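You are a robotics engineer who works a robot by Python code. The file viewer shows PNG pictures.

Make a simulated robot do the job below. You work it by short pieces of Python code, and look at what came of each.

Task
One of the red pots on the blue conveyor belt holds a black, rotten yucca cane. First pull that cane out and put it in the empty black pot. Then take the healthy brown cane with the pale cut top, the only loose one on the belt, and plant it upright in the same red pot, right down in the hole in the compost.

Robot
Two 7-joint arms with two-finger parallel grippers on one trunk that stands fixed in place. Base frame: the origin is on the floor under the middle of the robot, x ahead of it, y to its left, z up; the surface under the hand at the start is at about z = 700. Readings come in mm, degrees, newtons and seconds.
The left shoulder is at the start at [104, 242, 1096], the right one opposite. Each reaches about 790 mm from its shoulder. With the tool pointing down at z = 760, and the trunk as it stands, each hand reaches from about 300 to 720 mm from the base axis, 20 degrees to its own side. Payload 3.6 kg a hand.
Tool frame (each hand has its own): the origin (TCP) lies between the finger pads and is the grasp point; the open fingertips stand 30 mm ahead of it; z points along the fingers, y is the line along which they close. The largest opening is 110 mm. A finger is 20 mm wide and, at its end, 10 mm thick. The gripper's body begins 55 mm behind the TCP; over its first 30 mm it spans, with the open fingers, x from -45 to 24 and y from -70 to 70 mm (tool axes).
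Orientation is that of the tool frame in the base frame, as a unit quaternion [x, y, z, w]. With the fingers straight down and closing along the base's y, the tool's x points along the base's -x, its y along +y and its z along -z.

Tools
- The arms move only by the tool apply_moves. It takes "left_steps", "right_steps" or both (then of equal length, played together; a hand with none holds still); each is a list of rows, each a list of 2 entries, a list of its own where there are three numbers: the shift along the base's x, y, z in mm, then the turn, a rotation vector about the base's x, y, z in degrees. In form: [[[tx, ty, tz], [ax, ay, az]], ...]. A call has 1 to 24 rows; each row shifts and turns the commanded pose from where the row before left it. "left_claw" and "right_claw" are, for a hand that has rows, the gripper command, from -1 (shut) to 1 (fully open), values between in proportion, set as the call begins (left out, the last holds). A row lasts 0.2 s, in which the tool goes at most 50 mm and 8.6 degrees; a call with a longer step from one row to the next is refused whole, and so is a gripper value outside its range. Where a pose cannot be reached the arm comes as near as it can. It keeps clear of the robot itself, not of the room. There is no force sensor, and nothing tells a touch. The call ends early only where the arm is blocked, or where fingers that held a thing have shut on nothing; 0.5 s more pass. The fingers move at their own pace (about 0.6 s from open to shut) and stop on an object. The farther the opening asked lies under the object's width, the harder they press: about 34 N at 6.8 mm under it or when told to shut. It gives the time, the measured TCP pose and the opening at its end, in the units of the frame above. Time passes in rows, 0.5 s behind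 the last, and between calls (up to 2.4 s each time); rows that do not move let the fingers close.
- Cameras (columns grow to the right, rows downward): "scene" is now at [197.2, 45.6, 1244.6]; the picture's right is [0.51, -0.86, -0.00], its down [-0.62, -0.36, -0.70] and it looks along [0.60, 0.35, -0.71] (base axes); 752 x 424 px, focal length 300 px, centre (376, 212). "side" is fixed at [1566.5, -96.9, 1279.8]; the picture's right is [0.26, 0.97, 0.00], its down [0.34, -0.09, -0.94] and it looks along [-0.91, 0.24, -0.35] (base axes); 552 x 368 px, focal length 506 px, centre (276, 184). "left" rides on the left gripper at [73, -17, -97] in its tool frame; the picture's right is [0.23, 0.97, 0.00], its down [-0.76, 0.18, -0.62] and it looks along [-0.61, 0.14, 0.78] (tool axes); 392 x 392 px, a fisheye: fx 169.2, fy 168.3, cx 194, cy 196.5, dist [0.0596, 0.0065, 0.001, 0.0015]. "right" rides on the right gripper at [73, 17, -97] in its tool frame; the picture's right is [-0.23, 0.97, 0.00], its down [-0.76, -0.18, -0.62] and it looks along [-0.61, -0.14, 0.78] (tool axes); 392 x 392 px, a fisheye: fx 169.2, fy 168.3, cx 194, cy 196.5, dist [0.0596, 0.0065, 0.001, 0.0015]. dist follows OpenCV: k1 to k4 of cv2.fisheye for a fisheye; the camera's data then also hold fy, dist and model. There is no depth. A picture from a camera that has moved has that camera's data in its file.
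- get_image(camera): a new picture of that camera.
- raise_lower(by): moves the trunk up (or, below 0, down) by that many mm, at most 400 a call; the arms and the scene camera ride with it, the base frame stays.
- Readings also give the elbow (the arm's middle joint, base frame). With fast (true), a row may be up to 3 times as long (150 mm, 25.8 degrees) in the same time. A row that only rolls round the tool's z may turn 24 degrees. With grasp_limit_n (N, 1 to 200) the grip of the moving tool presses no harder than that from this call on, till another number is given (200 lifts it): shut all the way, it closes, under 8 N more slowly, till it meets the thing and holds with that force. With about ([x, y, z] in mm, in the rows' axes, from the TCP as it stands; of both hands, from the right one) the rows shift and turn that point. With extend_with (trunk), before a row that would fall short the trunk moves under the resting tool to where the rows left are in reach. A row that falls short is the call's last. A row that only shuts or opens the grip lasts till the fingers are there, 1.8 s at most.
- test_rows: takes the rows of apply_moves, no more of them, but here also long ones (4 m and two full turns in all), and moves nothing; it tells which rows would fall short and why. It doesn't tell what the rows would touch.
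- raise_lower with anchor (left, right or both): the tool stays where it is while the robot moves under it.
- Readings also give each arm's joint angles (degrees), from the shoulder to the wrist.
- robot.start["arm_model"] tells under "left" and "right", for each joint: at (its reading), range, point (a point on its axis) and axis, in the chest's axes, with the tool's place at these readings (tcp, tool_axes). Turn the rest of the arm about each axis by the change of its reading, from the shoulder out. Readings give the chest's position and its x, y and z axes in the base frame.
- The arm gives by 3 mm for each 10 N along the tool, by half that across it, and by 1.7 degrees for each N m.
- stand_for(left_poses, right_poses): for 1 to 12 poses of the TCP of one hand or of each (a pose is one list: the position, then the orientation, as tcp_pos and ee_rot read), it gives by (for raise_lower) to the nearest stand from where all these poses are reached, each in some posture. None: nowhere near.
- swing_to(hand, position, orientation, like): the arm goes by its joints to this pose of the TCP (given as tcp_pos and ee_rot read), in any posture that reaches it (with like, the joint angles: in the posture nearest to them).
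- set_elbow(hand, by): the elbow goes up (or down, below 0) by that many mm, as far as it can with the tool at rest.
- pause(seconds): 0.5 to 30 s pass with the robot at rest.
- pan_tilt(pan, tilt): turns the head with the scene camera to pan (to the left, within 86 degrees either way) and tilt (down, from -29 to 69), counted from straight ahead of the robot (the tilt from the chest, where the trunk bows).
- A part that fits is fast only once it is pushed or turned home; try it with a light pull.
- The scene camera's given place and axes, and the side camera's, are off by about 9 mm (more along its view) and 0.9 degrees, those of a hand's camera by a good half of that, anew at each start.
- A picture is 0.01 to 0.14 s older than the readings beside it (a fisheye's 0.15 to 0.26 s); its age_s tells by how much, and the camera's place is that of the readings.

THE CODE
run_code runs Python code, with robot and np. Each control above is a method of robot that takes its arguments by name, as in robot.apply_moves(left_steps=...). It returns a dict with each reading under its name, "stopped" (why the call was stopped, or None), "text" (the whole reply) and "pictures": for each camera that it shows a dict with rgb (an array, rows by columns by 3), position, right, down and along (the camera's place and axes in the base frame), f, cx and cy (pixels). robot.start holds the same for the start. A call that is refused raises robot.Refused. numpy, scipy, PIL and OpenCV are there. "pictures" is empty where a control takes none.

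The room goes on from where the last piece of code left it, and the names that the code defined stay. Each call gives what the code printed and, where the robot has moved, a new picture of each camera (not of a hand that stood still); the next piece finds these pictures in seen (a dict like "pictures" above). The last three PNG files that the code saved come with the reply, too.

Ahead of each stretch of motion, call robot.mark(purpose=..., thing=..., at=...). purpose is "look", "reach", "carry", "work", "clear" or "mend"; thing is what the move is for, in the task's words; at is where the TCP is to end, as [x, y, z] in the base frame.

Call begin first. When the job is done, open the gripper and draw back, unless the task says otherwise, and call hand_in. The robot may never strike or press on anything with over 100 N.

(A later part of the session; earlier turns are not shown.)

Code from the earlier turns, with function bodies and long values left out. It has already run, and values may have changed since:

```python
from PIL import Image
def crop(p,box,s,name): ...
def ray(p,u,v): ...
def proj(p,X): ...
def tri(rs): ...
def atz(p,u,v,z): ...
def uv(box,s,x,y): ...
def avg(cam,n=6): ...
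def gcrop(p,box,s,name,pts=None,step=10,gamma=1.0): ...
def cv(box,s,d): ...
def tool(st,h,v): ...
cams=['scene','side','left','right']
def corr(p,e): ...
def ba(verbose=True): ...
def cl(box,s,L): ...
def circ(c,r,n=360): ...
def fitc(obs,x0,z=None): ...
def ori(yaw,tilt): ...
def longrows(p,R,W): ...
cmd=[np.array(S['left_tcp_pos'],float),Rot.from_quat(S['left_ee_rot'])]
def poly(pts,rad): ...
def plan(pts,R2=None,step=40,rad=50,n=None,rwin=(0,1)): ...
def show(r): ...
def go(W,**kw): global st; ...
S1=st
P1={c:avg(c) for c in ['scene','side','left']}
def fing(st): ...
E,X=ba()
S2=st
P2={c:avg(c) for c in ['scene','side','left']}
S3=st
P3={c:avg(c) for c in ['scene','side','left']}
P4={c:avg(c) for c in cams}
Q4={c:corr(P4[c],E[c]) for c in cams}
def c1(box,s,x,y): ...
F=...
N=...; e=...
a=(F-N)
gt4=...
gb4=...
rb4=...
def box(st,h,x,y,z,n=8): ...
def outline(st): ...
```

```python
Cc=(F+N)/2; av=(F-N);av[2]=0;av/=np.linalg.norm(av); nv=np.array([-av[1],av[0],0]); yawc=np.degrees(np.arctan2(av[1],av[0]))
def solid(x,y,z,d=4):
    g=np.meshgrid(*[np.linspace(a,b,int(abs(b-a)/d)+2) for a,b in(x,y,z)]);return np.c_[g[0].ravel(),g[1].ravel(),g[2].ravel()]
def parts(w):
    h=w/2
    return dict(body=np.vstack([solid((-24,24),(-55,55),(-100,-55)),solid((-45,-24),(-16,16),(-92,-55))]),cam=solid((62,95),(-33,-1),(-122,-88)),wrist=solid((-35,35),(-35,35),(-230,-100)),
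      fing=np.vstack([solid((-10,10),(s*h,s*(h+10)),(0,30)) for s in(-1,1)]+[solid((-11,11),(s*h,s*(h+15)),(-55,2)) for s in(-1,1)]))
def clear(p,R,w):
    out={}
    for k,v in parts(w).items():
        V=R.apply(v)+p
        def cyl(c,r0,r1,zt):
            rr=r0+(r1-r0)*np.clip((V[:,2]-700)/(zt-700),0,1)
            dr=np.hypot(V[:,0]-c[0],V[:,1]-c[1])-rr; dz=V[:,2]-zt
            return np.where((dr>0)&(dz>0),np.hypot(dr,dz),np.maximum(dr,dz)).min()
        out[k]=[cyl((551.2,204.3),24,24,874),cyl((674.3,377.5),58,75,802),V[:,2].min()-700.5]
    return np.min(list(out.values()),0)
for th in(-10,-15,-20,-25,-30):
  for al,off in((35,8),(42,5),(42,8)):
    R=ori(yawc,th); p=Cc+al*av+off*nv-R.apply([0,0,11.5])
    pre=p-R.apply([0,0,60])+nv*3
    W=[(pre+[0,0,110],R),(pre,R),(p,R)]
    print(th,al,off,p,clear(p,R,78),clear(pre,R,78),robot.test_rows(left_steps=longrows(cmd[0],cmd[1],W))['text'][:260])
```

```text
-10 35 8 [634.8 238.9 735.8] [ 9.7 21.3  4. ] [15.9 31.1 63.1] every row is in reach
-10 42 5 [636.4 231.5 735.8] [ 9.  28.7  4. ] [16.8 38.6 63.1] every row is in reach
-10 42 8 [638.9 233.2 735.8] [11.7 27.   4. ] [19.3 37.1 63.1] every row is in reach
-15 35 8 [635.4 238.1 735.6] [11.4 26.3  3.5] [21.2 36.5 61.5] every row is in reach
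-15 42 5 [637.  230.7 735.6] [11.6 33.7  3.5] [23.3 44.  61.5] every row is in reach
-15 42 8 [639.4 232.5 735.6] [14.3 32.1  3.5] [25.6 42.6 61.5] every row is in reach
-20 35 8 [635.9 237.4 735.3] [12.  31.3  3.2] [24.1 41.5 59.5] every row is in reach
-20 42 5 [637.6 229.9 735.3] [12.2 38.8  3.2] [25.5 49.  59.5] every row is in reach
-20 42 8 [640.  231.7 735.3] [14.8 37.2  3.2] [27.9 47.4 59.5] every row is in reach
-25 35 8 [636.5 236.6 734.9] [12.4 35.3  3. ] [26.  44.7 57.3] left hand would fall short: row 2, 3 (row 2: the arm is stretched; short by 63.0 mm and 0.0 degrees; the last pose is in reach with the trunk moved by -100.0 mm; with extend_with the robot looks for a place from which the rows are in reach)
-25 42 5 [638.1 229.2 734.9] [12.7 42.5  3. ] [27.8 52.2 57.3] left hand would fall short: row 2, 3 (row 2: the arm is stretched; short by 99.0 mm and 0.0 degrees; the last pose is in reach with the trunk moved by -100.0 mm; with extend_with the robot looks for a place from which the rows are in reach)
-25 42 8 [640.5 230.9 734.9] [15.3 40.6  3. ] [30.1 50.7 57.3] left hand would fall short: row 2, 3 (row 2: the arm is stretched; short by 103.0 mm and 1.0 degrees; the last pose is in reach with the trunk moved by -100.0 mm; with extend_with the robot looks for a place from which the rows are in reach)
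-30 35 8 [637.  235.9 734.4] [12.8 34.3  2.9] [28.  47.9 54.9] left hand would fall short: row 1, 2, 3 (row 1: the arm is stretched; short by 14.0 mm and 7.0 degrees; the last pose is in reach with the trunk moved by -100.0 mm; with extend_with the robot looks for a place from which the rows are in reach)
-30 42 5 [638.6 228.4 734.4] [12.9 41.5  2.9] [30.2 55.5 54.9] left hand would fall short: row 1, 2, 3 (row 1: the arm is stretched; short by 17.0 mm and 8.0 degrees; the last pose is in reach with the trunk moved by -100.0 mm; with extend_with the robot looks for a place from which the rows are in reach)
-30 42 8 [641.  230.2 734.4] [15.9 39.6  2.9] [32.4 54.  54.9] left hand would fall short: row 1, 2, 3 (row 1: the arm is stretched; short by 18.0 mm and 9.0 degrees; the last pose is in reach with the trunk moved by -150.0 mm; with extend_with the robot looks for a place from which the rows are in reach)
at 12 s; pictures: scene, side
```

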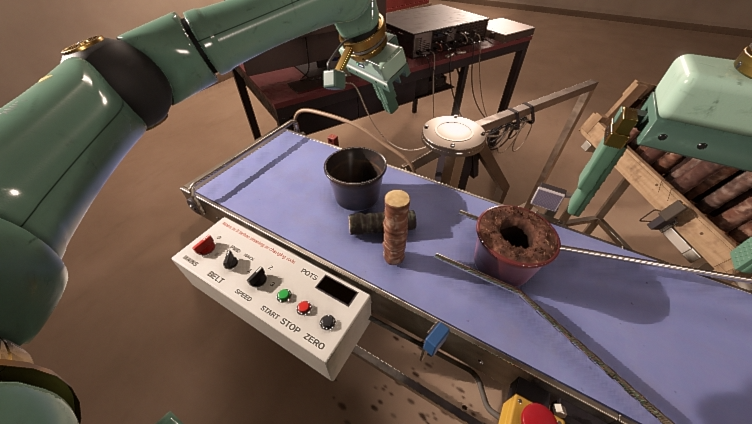

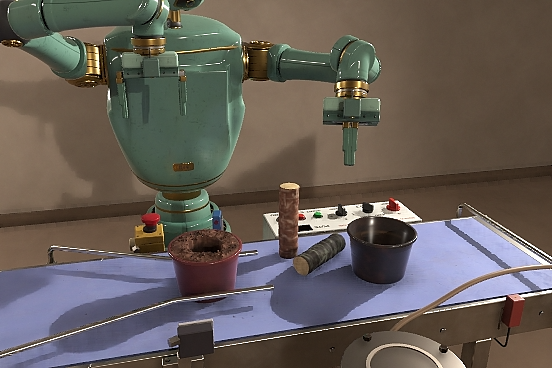

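```python
Rl=ori(yawc,-15); Gl=Cc+38*av+7*nv-Rl.apply([0,0,11.5]); prel=Gl-Rl.apply([0,0,62])+nv*3
Rv=ori(-45,75)
W=plan([prel+[12,0,85],prel],Rl,rad=60,rwin=(0,.75),step=30)
print(len(W),[clear(p,R,78).round().tolist() for p,R in W])
rest=[(Gl,Rl),(Gl+[20,5,120],ori(yawc,0)),([665,385,945],Rv),([665,385,822],Rv)]
t=robot.test_rows(left_steps=longrows(cmd[0],cmd[1],W+rest))['text'];print(t)
if 'every row' in t:
    robot.mark(purpose='mend',thing='black, rotten yucca cane',at=Gl.tolist())
    go(W,left_claw=0.42,grasp_limit_n=200)
```

```text
12 [[115.0, 148.0, 249.0], [102.0, 137.0, 236.0], [84.0, 120.0, 218.0], [68.0, 104.0, 200.0], [55.0, 88.0, 183.0], [46.0, 72.0, 165.0], [37.0, 57.0, 145.0], [32.0, 44.0, 125.0], [28.0, 37.0, 105.0], [25.0, 38.0, 84.0], [24.0, 39.0, 70.0], [23.0, 40.0, 63.0]]
every row is in reach
{'stopped': None, 'clock': 14.9, 'left_tcp_pos': [646.7, 223.6, 794.4], 'left_ee_rot': [0.453, 0.882, 0.059, -0.115], 'left_width': 78.2, 'left_joint angles': [90.6, 13.0, -85.6, 39.1, 112.2, -115.6, 10.8], 'left_elbow': [407.7, 281.6, 1026.5], 'right_tcp_pos': [469.2, -76.6, 1060.7], 'chest position': [85.6, -0.6, 1100.2]}
cmd [648.1 223.8 795.5] rot err [-0.1 -0.1  0.1]
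at 15 s; pictures: scene, left, side
```

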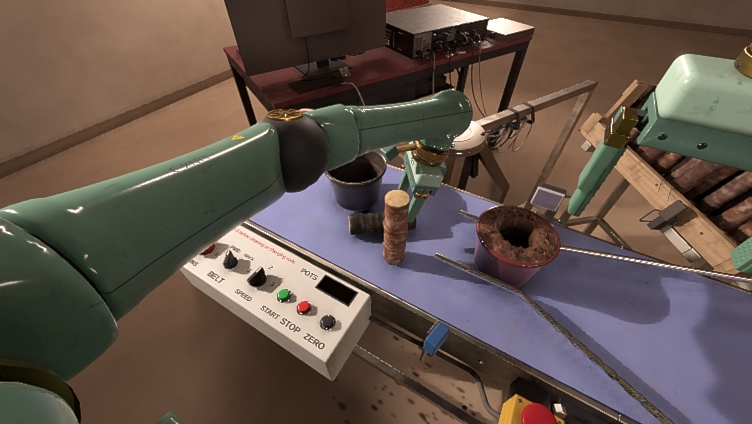

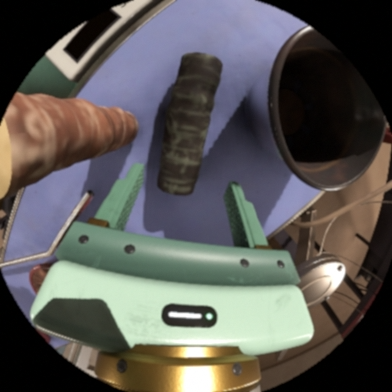

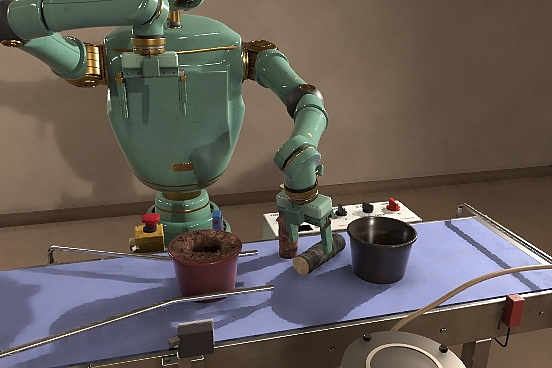

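```python
S5=st;P5={c:avg(c) for c in cams};Q5={c:corr(P5[c],E[c]) for c in cams}
fake={'left_tcp_pos':Gl,'left_ee_rot':Rl.as_quat(),'left_width':78}
M=np.vstack([fing(fake),[Cc+s*av+k*23.5*nv for s in np.linspace(-75,75,16) for k in(-1,1)],circ([551.2,204.3,700.5],23,30),circ([551.2,204.3,873.5],23,30)])
gcrop(P5['left'],(0,30,290,230),5,'a.png',proj(Q5['left'],M),gamma=.6)
gcrop(P5['side'],(260,130,360,285),8,'b.png',proj(Q5['side'],np.vstack([fing(fake),fing(st)])),gamma=.8)
gcrop(P5['right'],(250,60,392,220),8,'c.png',proj(Q5['right'],np.vstack([fing(fake),fing(st)])),gamma=.8)
```

```text
at 15 s; pictures: a.png, b.png, c.png
```

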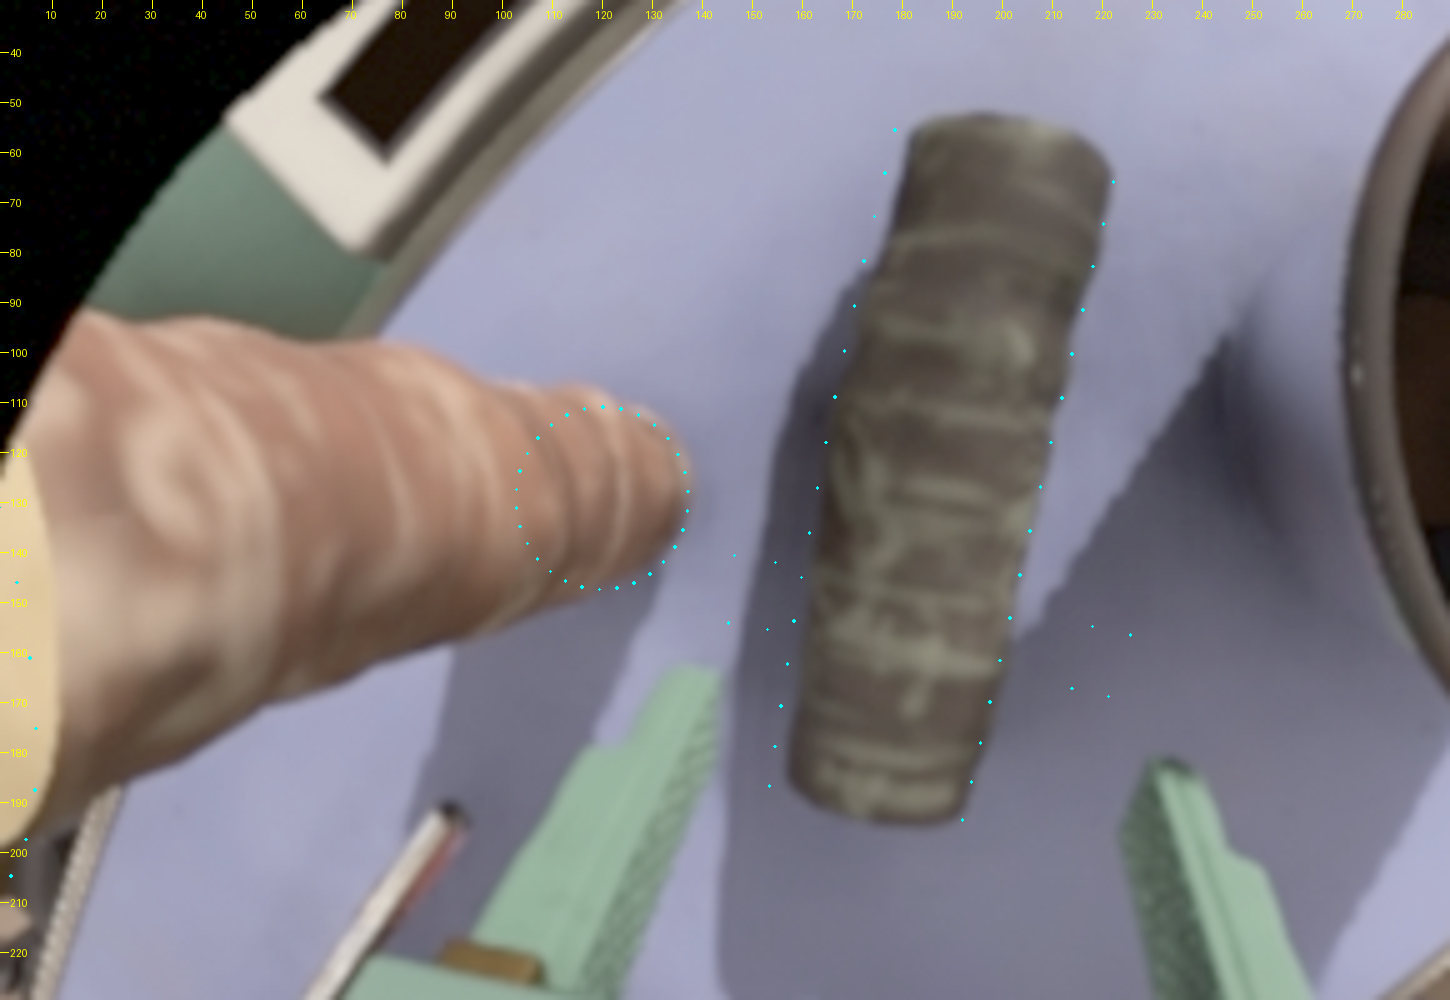

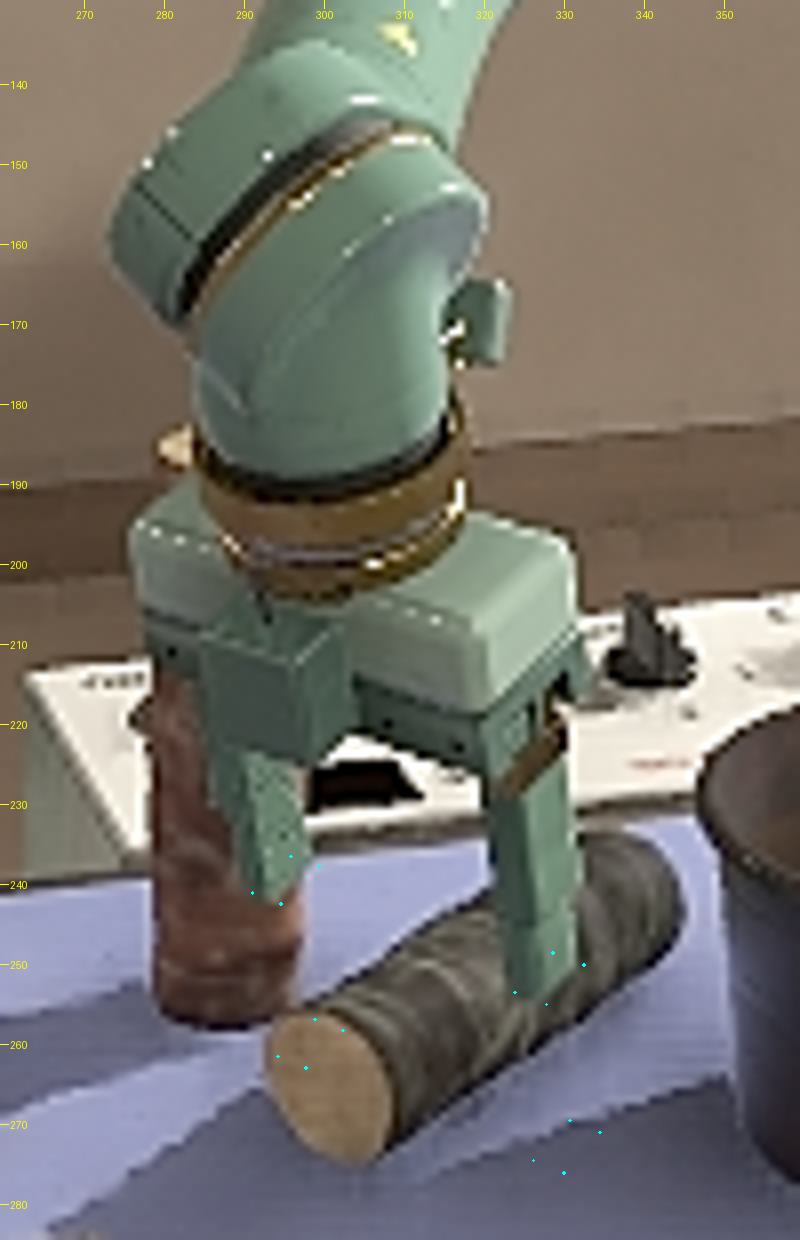

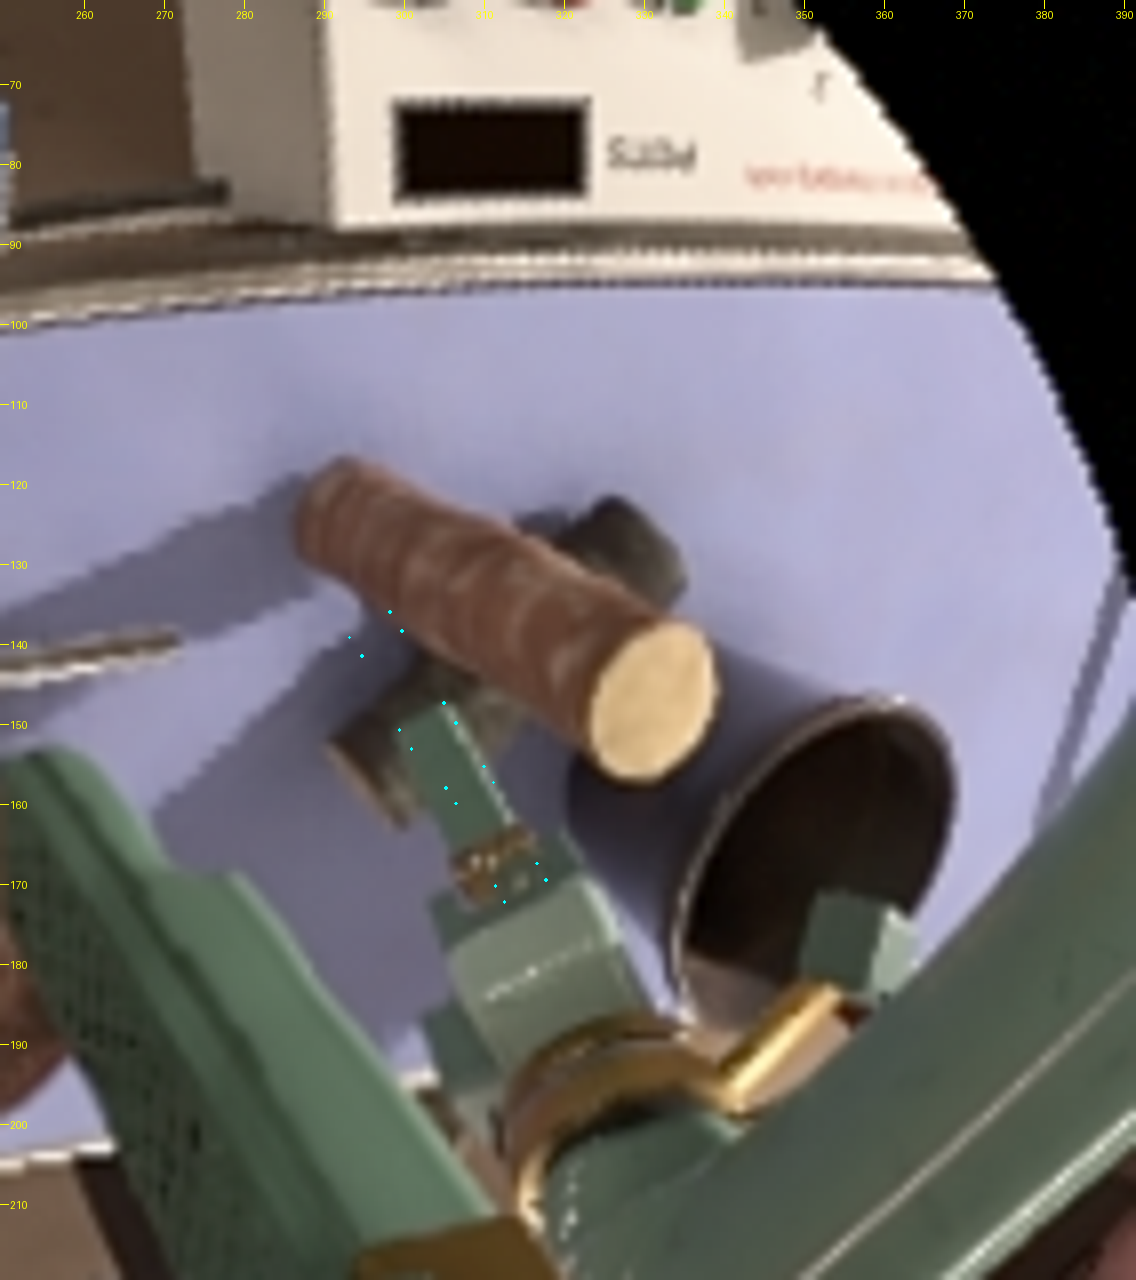

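```python
Gl2=Gl+[1.2,0,0.7]
robot.mark(purpose='mend',thing='black, rotten yucca cane',at=Gl2.tolist())
go(plan([Gl2],n=6))
if not st['stopped'] and np.linalg.norm(st['left_tcp_pos']-Gl)<4:
    go([(cmd[0],cmd[1])],left_claw=-1)
```

```text
{'stopped': None, 'clock': 16.4, 'left_tcp_pos': [637.4, 233.7, 736.2], 'left_ee_rot': [0.453, 0.882, 0.059, -0.115], 'left_width': 78.2, 'left_joint angles': [85.0, 12.5, -85.7, 35.8, 105.6, -107.1, 4.9], 'left_elbow': [399.4, 280.7, 997.6], 'right_tcp_pos': [469.1, -76.4, 1060.7], 'chest position': [85.5, -0.5, 1100.2]}
cmd [637.5 235.1 736.3] rot err [-0.1 -0.1  0.1]
{'stopped': None, 'clock': 17.7, 'left_tcp_pos': [637.3, 233.5, 735.8], 'left_ee_rot': [0.452, 0.882, 0.059, -0.115], 'left_width': 48.8, 'left_joint angles': [85.0, 12.2, -85.6, 35.2, 105.6, -107.2, 4.6], 'left_elbow': [399.6, 280.1, 994.7], 'right_tcp_pos': [469.2, -76.5, 1060.6], 'chest position': [85.6, -0.6, 1100.2]}
cmd [637.5 235.1 736.3] rot err [-0.1 -0.1  0.2]
at 18 s; pictures: scene, left, side
```

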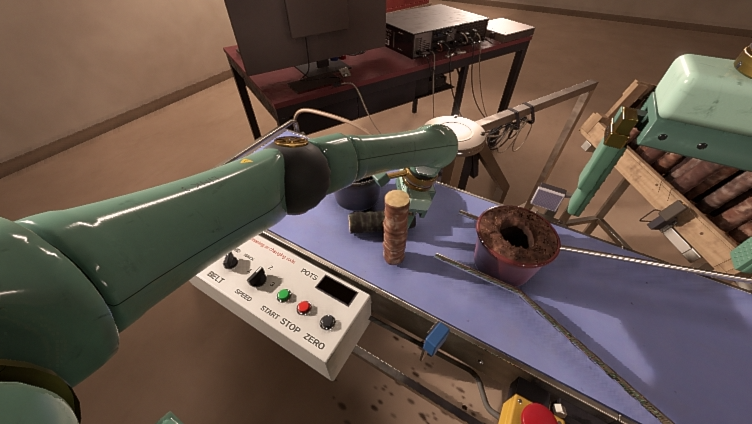

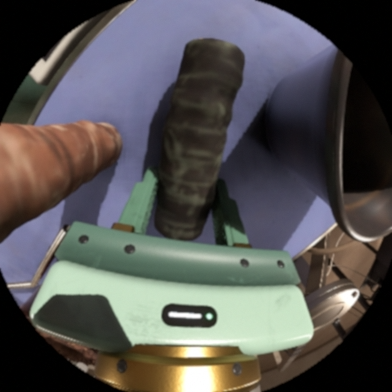

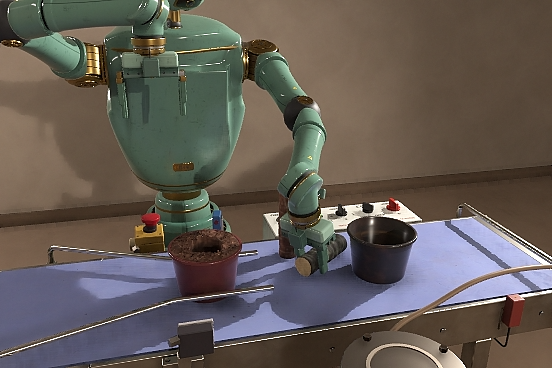

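```python
S6=st;P6={c:avg(c) for c in ['left','side']}
ax_t=Rl.inv().apply(av)
u1=np.array([0,1.,0]);u2=np.cross(ax_t,u1)
held=np.array([np.array([0,0,11.5])+s*ax_t+25*(np.cos(t)*u1+np.sin(t)*u2) for s in np.linspace(-114,37,30) for t in np.linspace(0,6.28,24)])
parts0=parts
def parts(w):
    d=parts0(w)
    if held is not None: d['held']=held
    return d
Ab=np.array([674.8,377.5,828+113])-Rv.apply([0,0,11.5])
W1=plan([Gl2+[16,-6,60]],ori(yawc,-8),n=6,rwin=(.2,1))
print([clear(p,R,49).round().tolist() for p,R in W1])
sv=list(cmd);cmd[0],cmd[1]=W1[-1]
W2=plan([[685,250,945],Ab],Rv,rad=105,n=20,rwin=(0,1))
cmd[0],cmd[1]=sv
print([clear(p,R,49).round().tolist() for p,R in W2])
t=robot.test_rows(left_steps=longrows(cmd[0],cmd[1],W1[1::2]+W2))['text'];print(t)
if 'every row' in t and min(clear(p,R,49)[:2].min() for p,R in W1)>9:
    robot.mark(purpose='carry',thing='black, rotten yucca cane',at=(Ab-[0,0,123]).tolist())
    go(W1)
    P7={c:avg(c) for c in ['left','side']}
    Image.fromarray(np.hstack([(255*(P['left']['rgb'][20:260,120:280]/255.)**.6).astype(np.uint8) for P in(P6,P7)])).resize((1280,960),Image.BICUBIC).save('a.png')
```

```text
[[14.0, 24.0, 5.0], [16.0, 21.0, 14.0], [19.0, 16.0, 24.0], [22.0, 12.0, 35.0], [24.0, 9.0, 42.0], [25.0, 8.0, 46.0]]
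[[25.0, 7.0, 47.0], [25.0, 4.0, 51.0], [27.0, 1.0, 56.0], [32.0, -3.0, 62.0], [40.0, -7.0, 68.0], [50.0, -8.0, 74.0], [60.0, -8.0, 81.0], [66.0, -7.0, 88.0], [73.0, -4.0, 95.0], [81.0, 1.0, 102.0], [90.0, 6.0, 107.0], [99.0, 10.0, 112.0], [108.0, 14.0, 115.0], [117.0, 16.0, 118.0], [125.0, 18.0, 120.0], [134.0, 20.0, 121.0], [143.0, 21.0, 122.0], [152.0, 23.0, 124.0], [158.0, 24.0, 126.0], [161.0, 25.0, 126.0]]
every row is in reach
at 18 s; pictures: scene, side
```

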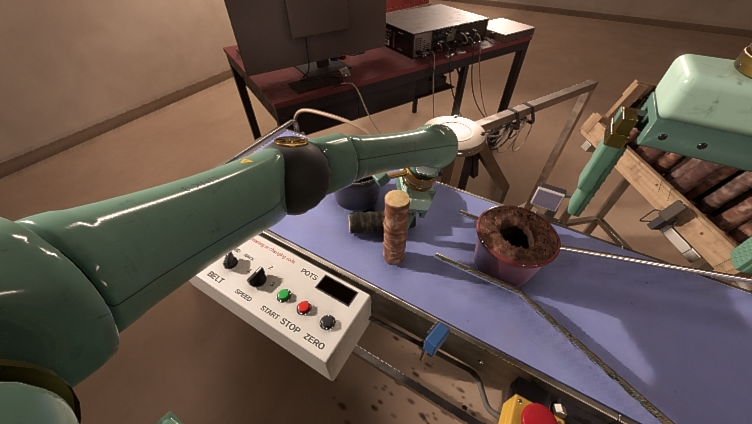

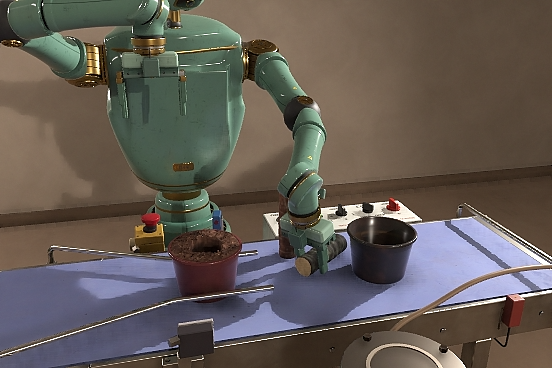

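```python
W1=plan([Gl2+22*av+[0,0,60]],ori(yawc,-8),n=6,rwin=(.1,1))
print([clear(p,R,49).round().tolist() for p,R in W1])
sv=list(cmd);cmd[0],cmd[1]=W1[-1]
W2=plan([Gl2+45*av+[0,0,228],Ab],Rv,rad=110,n=20,rwin=(0,1))
cmd[0],cmd[1]=sv
print([clear(p,R,49).round().tolist() for p,R in W2])
t=robot.test_rows(left_steps=longrows(cmd[0],cmd[1],W1[1::2]+W2))['text'];print(t)
if 'every row' in t and min(clear(p,R,49)[:2].min() for p,R in W1+W2)>12:
    robot.mark(purpose='carry',thing='black, rotten yucca cane',at=(Ab-[0,0,123]).tolist())
    go(W1)
    P7={c:avg(c) for c in ['left','side']}
    Image.fromarray(np.hstack([(255*(P['left']['rgb'][20:260,120:280]/255.)**.6).astype(np.uint8) for P in(P6,P7)])).resize((1280,960),Image.BICUBIC).save('a.png')
```

```text
[[14.0, 25.0, 5.0], [15.0, 23.0, 12.0], [17.0, 21.0, 23.0], [19.0, 20.0, 35.0], [21.0, 18.0, 42.0], [21.0, 18.0, 46.0]]
[[21.0, 18.0, 48.0], [20.0, 17.0, 54.0], [21.0, 17.0, 62.0], [29.0, 17.0, 71.0], [38.0, 18.0, 80.0], [39.0, 21.0, 90.0], [41.0, 26.0, 101.0], [44.0, 30.0, 111.0], [50.0, 34.0, 121.0], [59.0, 36.0, 128.0], [69.0, 35.0, 132.0], [80.0, 34.0, 133.0], [92.0, 31.0, 133.0], [103.0, 29.0, 131.0], [115.0, 27.0, 128.0], [126.0, 25.0, 127.0], [137.0, 24.0, 126.0], [149.0, 24.0, 126.0], [157.0, 25.0, 126.0], [161.0, 25.0, 126.0]]
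every row is in reach
{'stopped': None, 'clock': 19.5, 'left_tcp_pos': [649.4, 215.7, 796.1], 'left_ee_rot': [0.455, 0.888, 0.031, -0.064], 'left_width': 48.8, 'left_joint angles': [90.7, 18.0, -85.2, 47.4, 112.0, -108.8, 10.4], 'left_elbow': [401.9, 310.7, 1029.2], 'right_tcp_pos': [469.5, -76.5, 1060.5], 'chest position': [86.0, -0.5, 1099.8]}
cmd [650.3 217.2 796.3] rot err [0.  0.2 0.2]
at 19 s; pictures: scene, left, side, a.png
```

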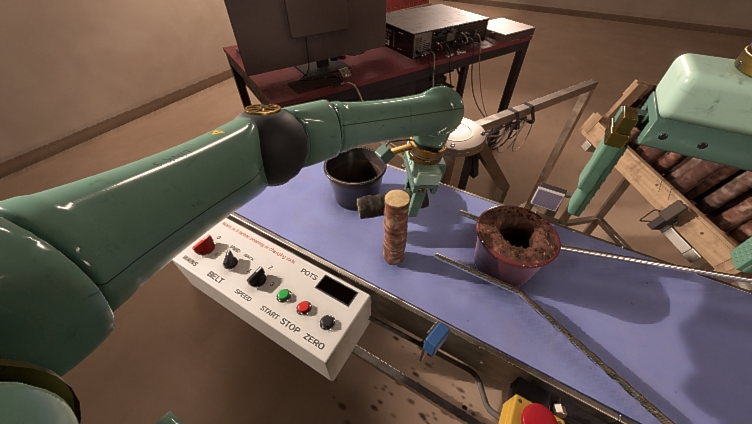

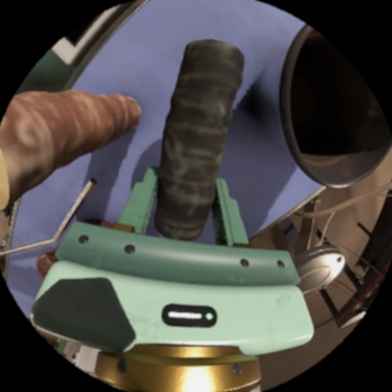

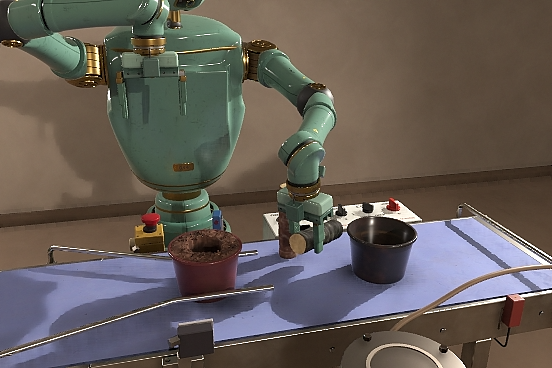

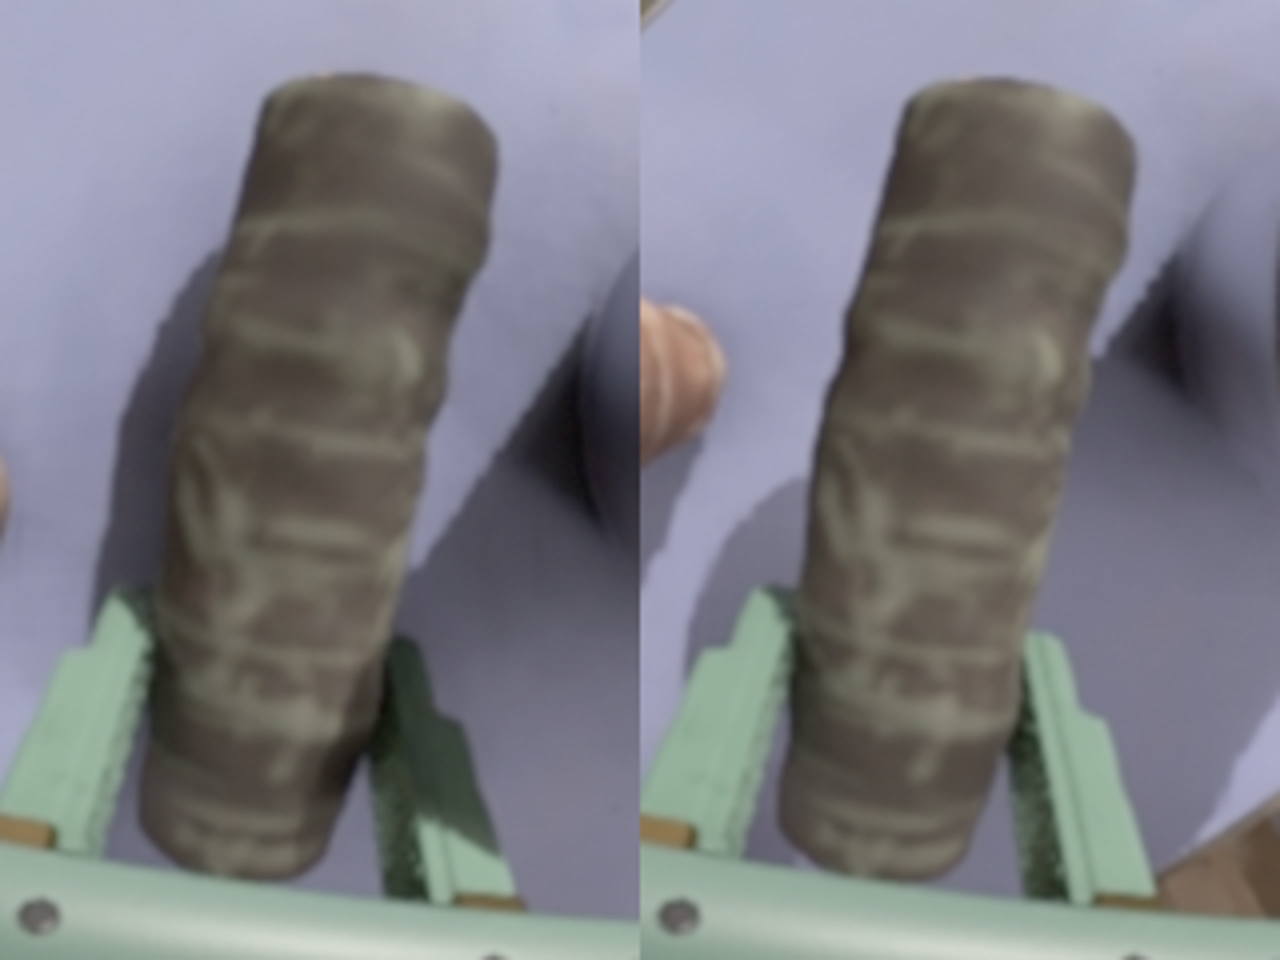

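```python
go(W2)
S8=st;P8={c:avg(c) for c in cams};Q8={c:corr(P8[c],E[c]) for c in cams}
M=np.vstack([tool(st,'left',held[:24]),tool(st,'left',held[-24:]),circ([674.3,377.5,798],74.6,60)])
gcrop(P8['side'],(335,130,455,290),8,'a.png',proj(Q8['side'],M),gamma=.7)
gcrop(P8['scene'],(300,70,410,215),8,'b.png',proj(Q8['scene'],M),gamma=.6)
gcrop(P8['left'],(100,0,300,250),5,'c.png',proj(Q8['left'],M),gamma=.6)
```

```text
{'stopped': None, 'clock': 23.9, 'left_tcp_pos': [665.9, 384.8, 943.6], 'left_ee_rot': [0.302, 0.735, -0.232, 0.56], 'left_width': 48.8, 'left_joint angles': [56.7, 57.0, -33.3, 71.8, 141.5, -56.0, -52.4], 'left_elbow': [248.6, 494.0, 978.2], 'right_tcp_pos': [469.3, -76.3, 1060.6], 'chest position': [85.7, -0.3, 1100.2]}
cmd [666.9 385.4 944. ] rot err [0.1 0.3 0.2]
at 24 s; pictures: scene, left, side, a.png, b.png, c.png
```

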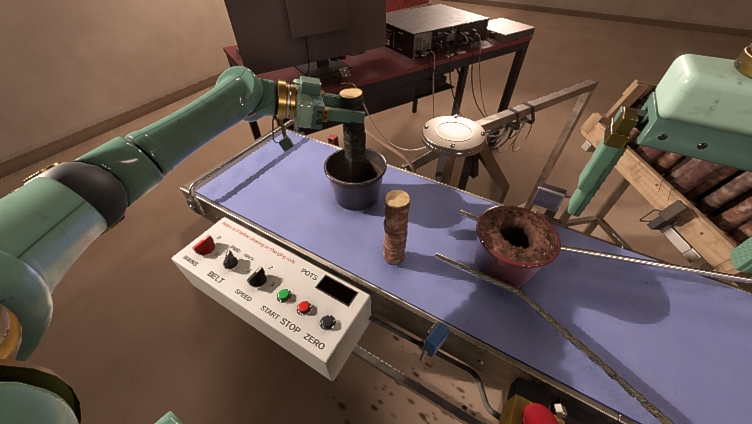

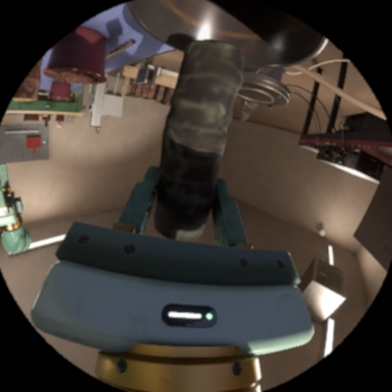

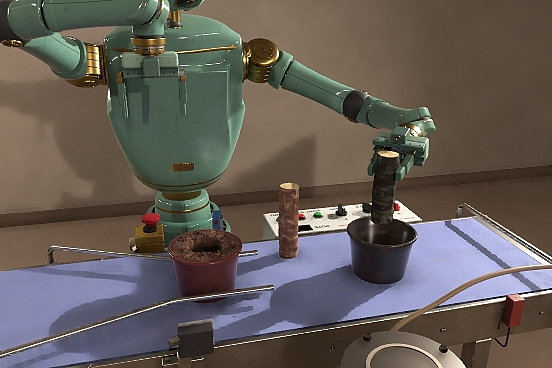

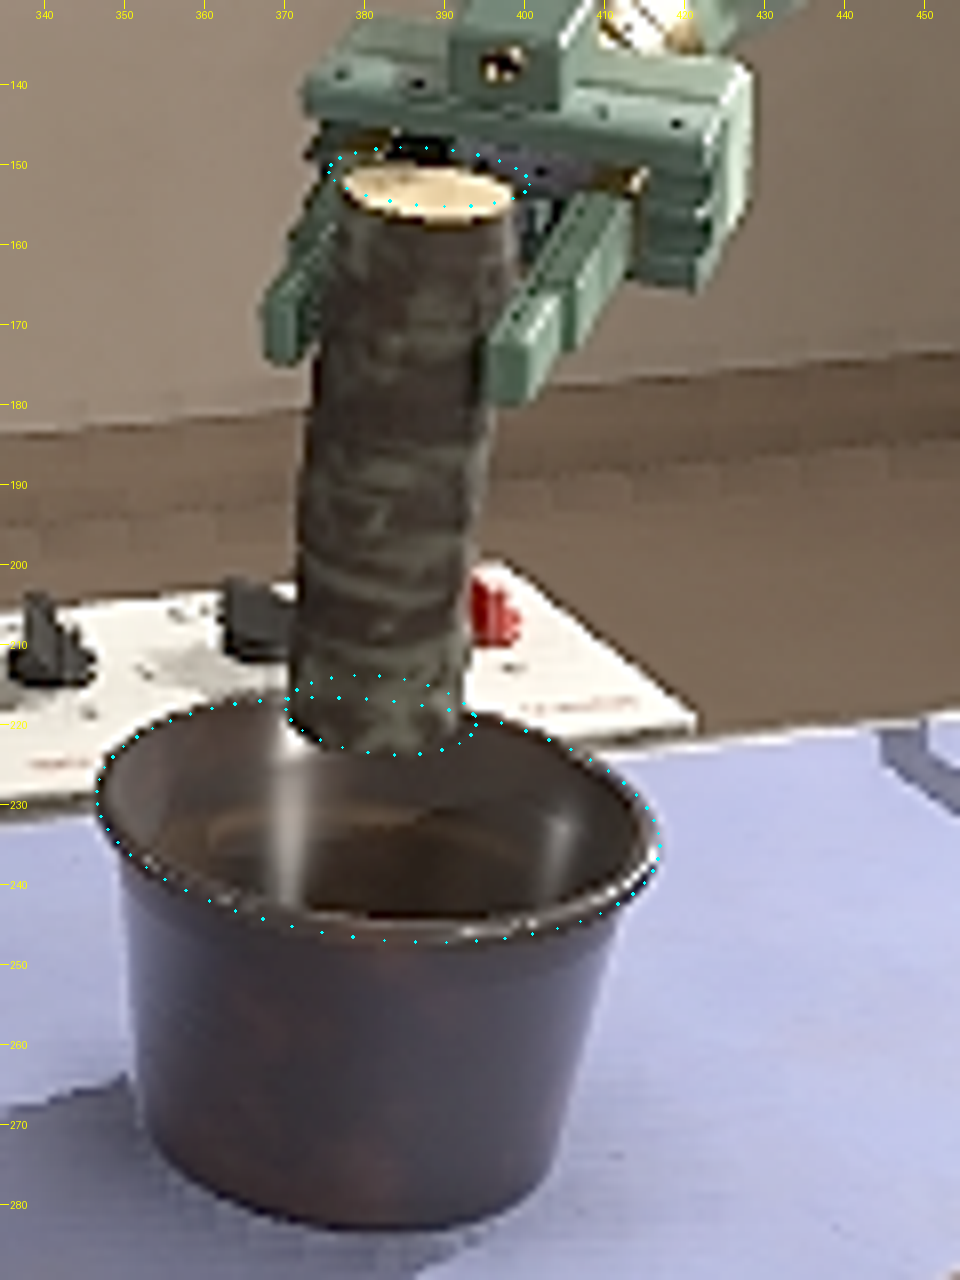

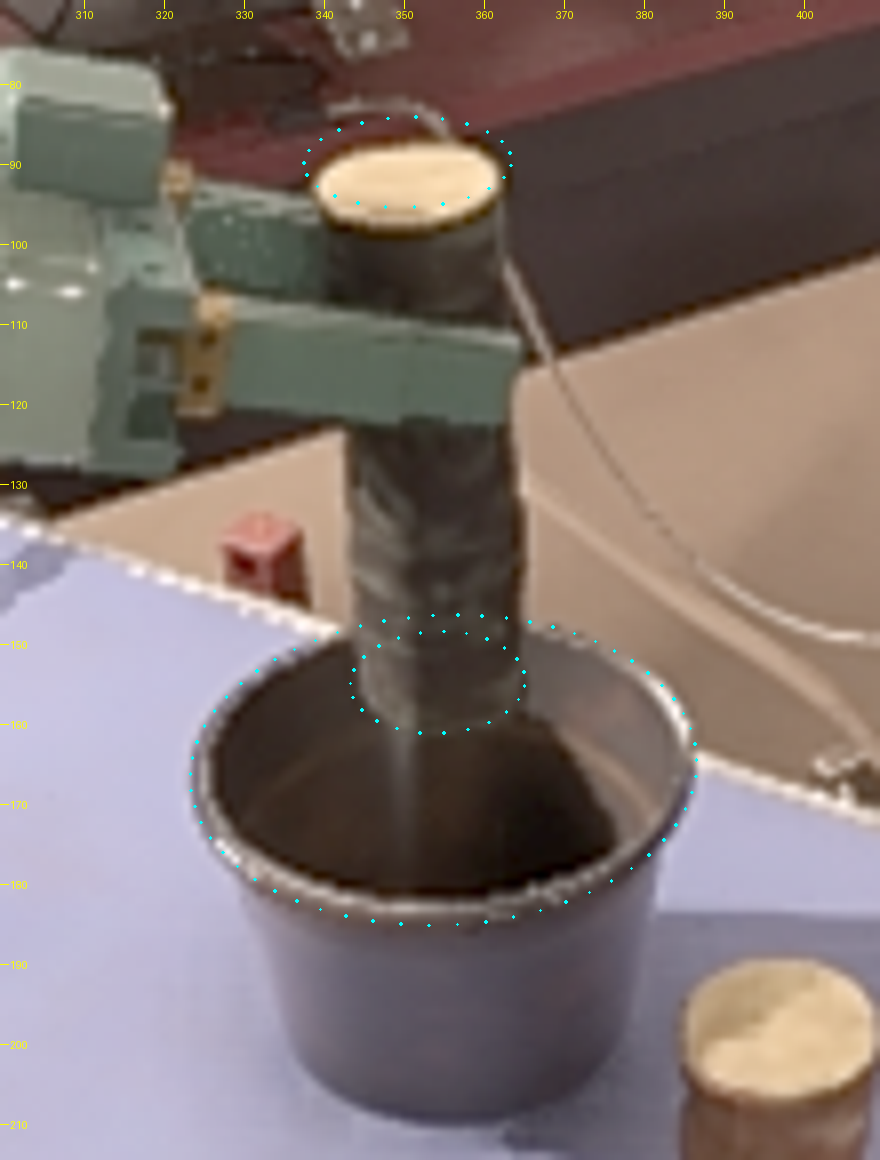

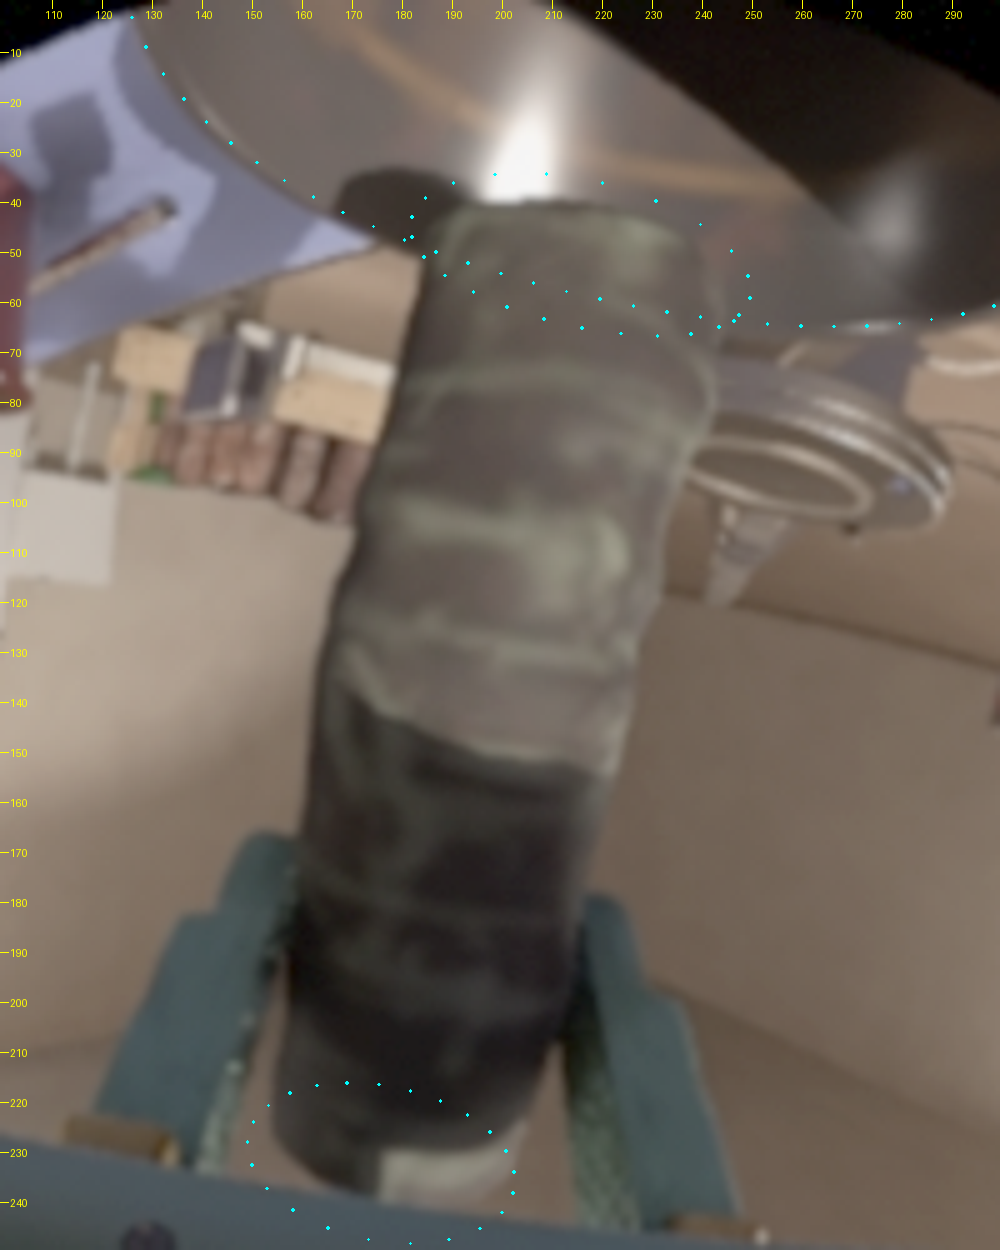

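```python
Db=np.array([667.3,385.6,822.5])
W=plan([Db],n=9)
t=robot.test_rows(left_steps=longrows(cmd[0],cmd[1],W))['text'];print(t)
robot.mark(purpose='carry',thing='black, rotten yucca cane',at=Db.tolist())
go(W)
S9=st;P9={c:avg(c) for c in cams};Q9={c:corr(P9[c],E[c]) for c in cams}
M=np.vstack([tool(st,'left',held[:24]),tool(st,'left',held[-24:]),circ([674.3,377.5,798],74.6,60)])
gcrop(P9['side'],(335,170,455,290),8,'a.png',proj(Q9['side'],M),gamma=.7)
Image.fromarray(np.hstack([(255*(P['left']['rgb'][20:260,120:280]/255.)**.6).astype(np.uint8) for P in(P8,P9)])).resize((1280,960),Image.BICUBIC).save('b.png')
```

```text
every row is in reach
{'stopped': None, 'clock': 26.0, 'left_tcp_pos': [667.8, 384.1, 825.0], 'left_ee_rot': [0.302, 0.734, -0.23, 0.563], 'left_width': 48.8, 'left_joint angles': [48.5, 45.3, -26.4, 56.9, 143.1, -60.6, -69.6], 'left_elbow': [257.2, 453.9, 922.1], 'right_tcp_pos': [469.3, -76.9, 1060.9], 'chest position': [85.1, -0.8, 1099.8]}
cmd [667.3 385.6 822.5] rot err [ 0.2 -0.   0.4]
at 26 s; pictures: scene, left, side, a.png, b.png
```

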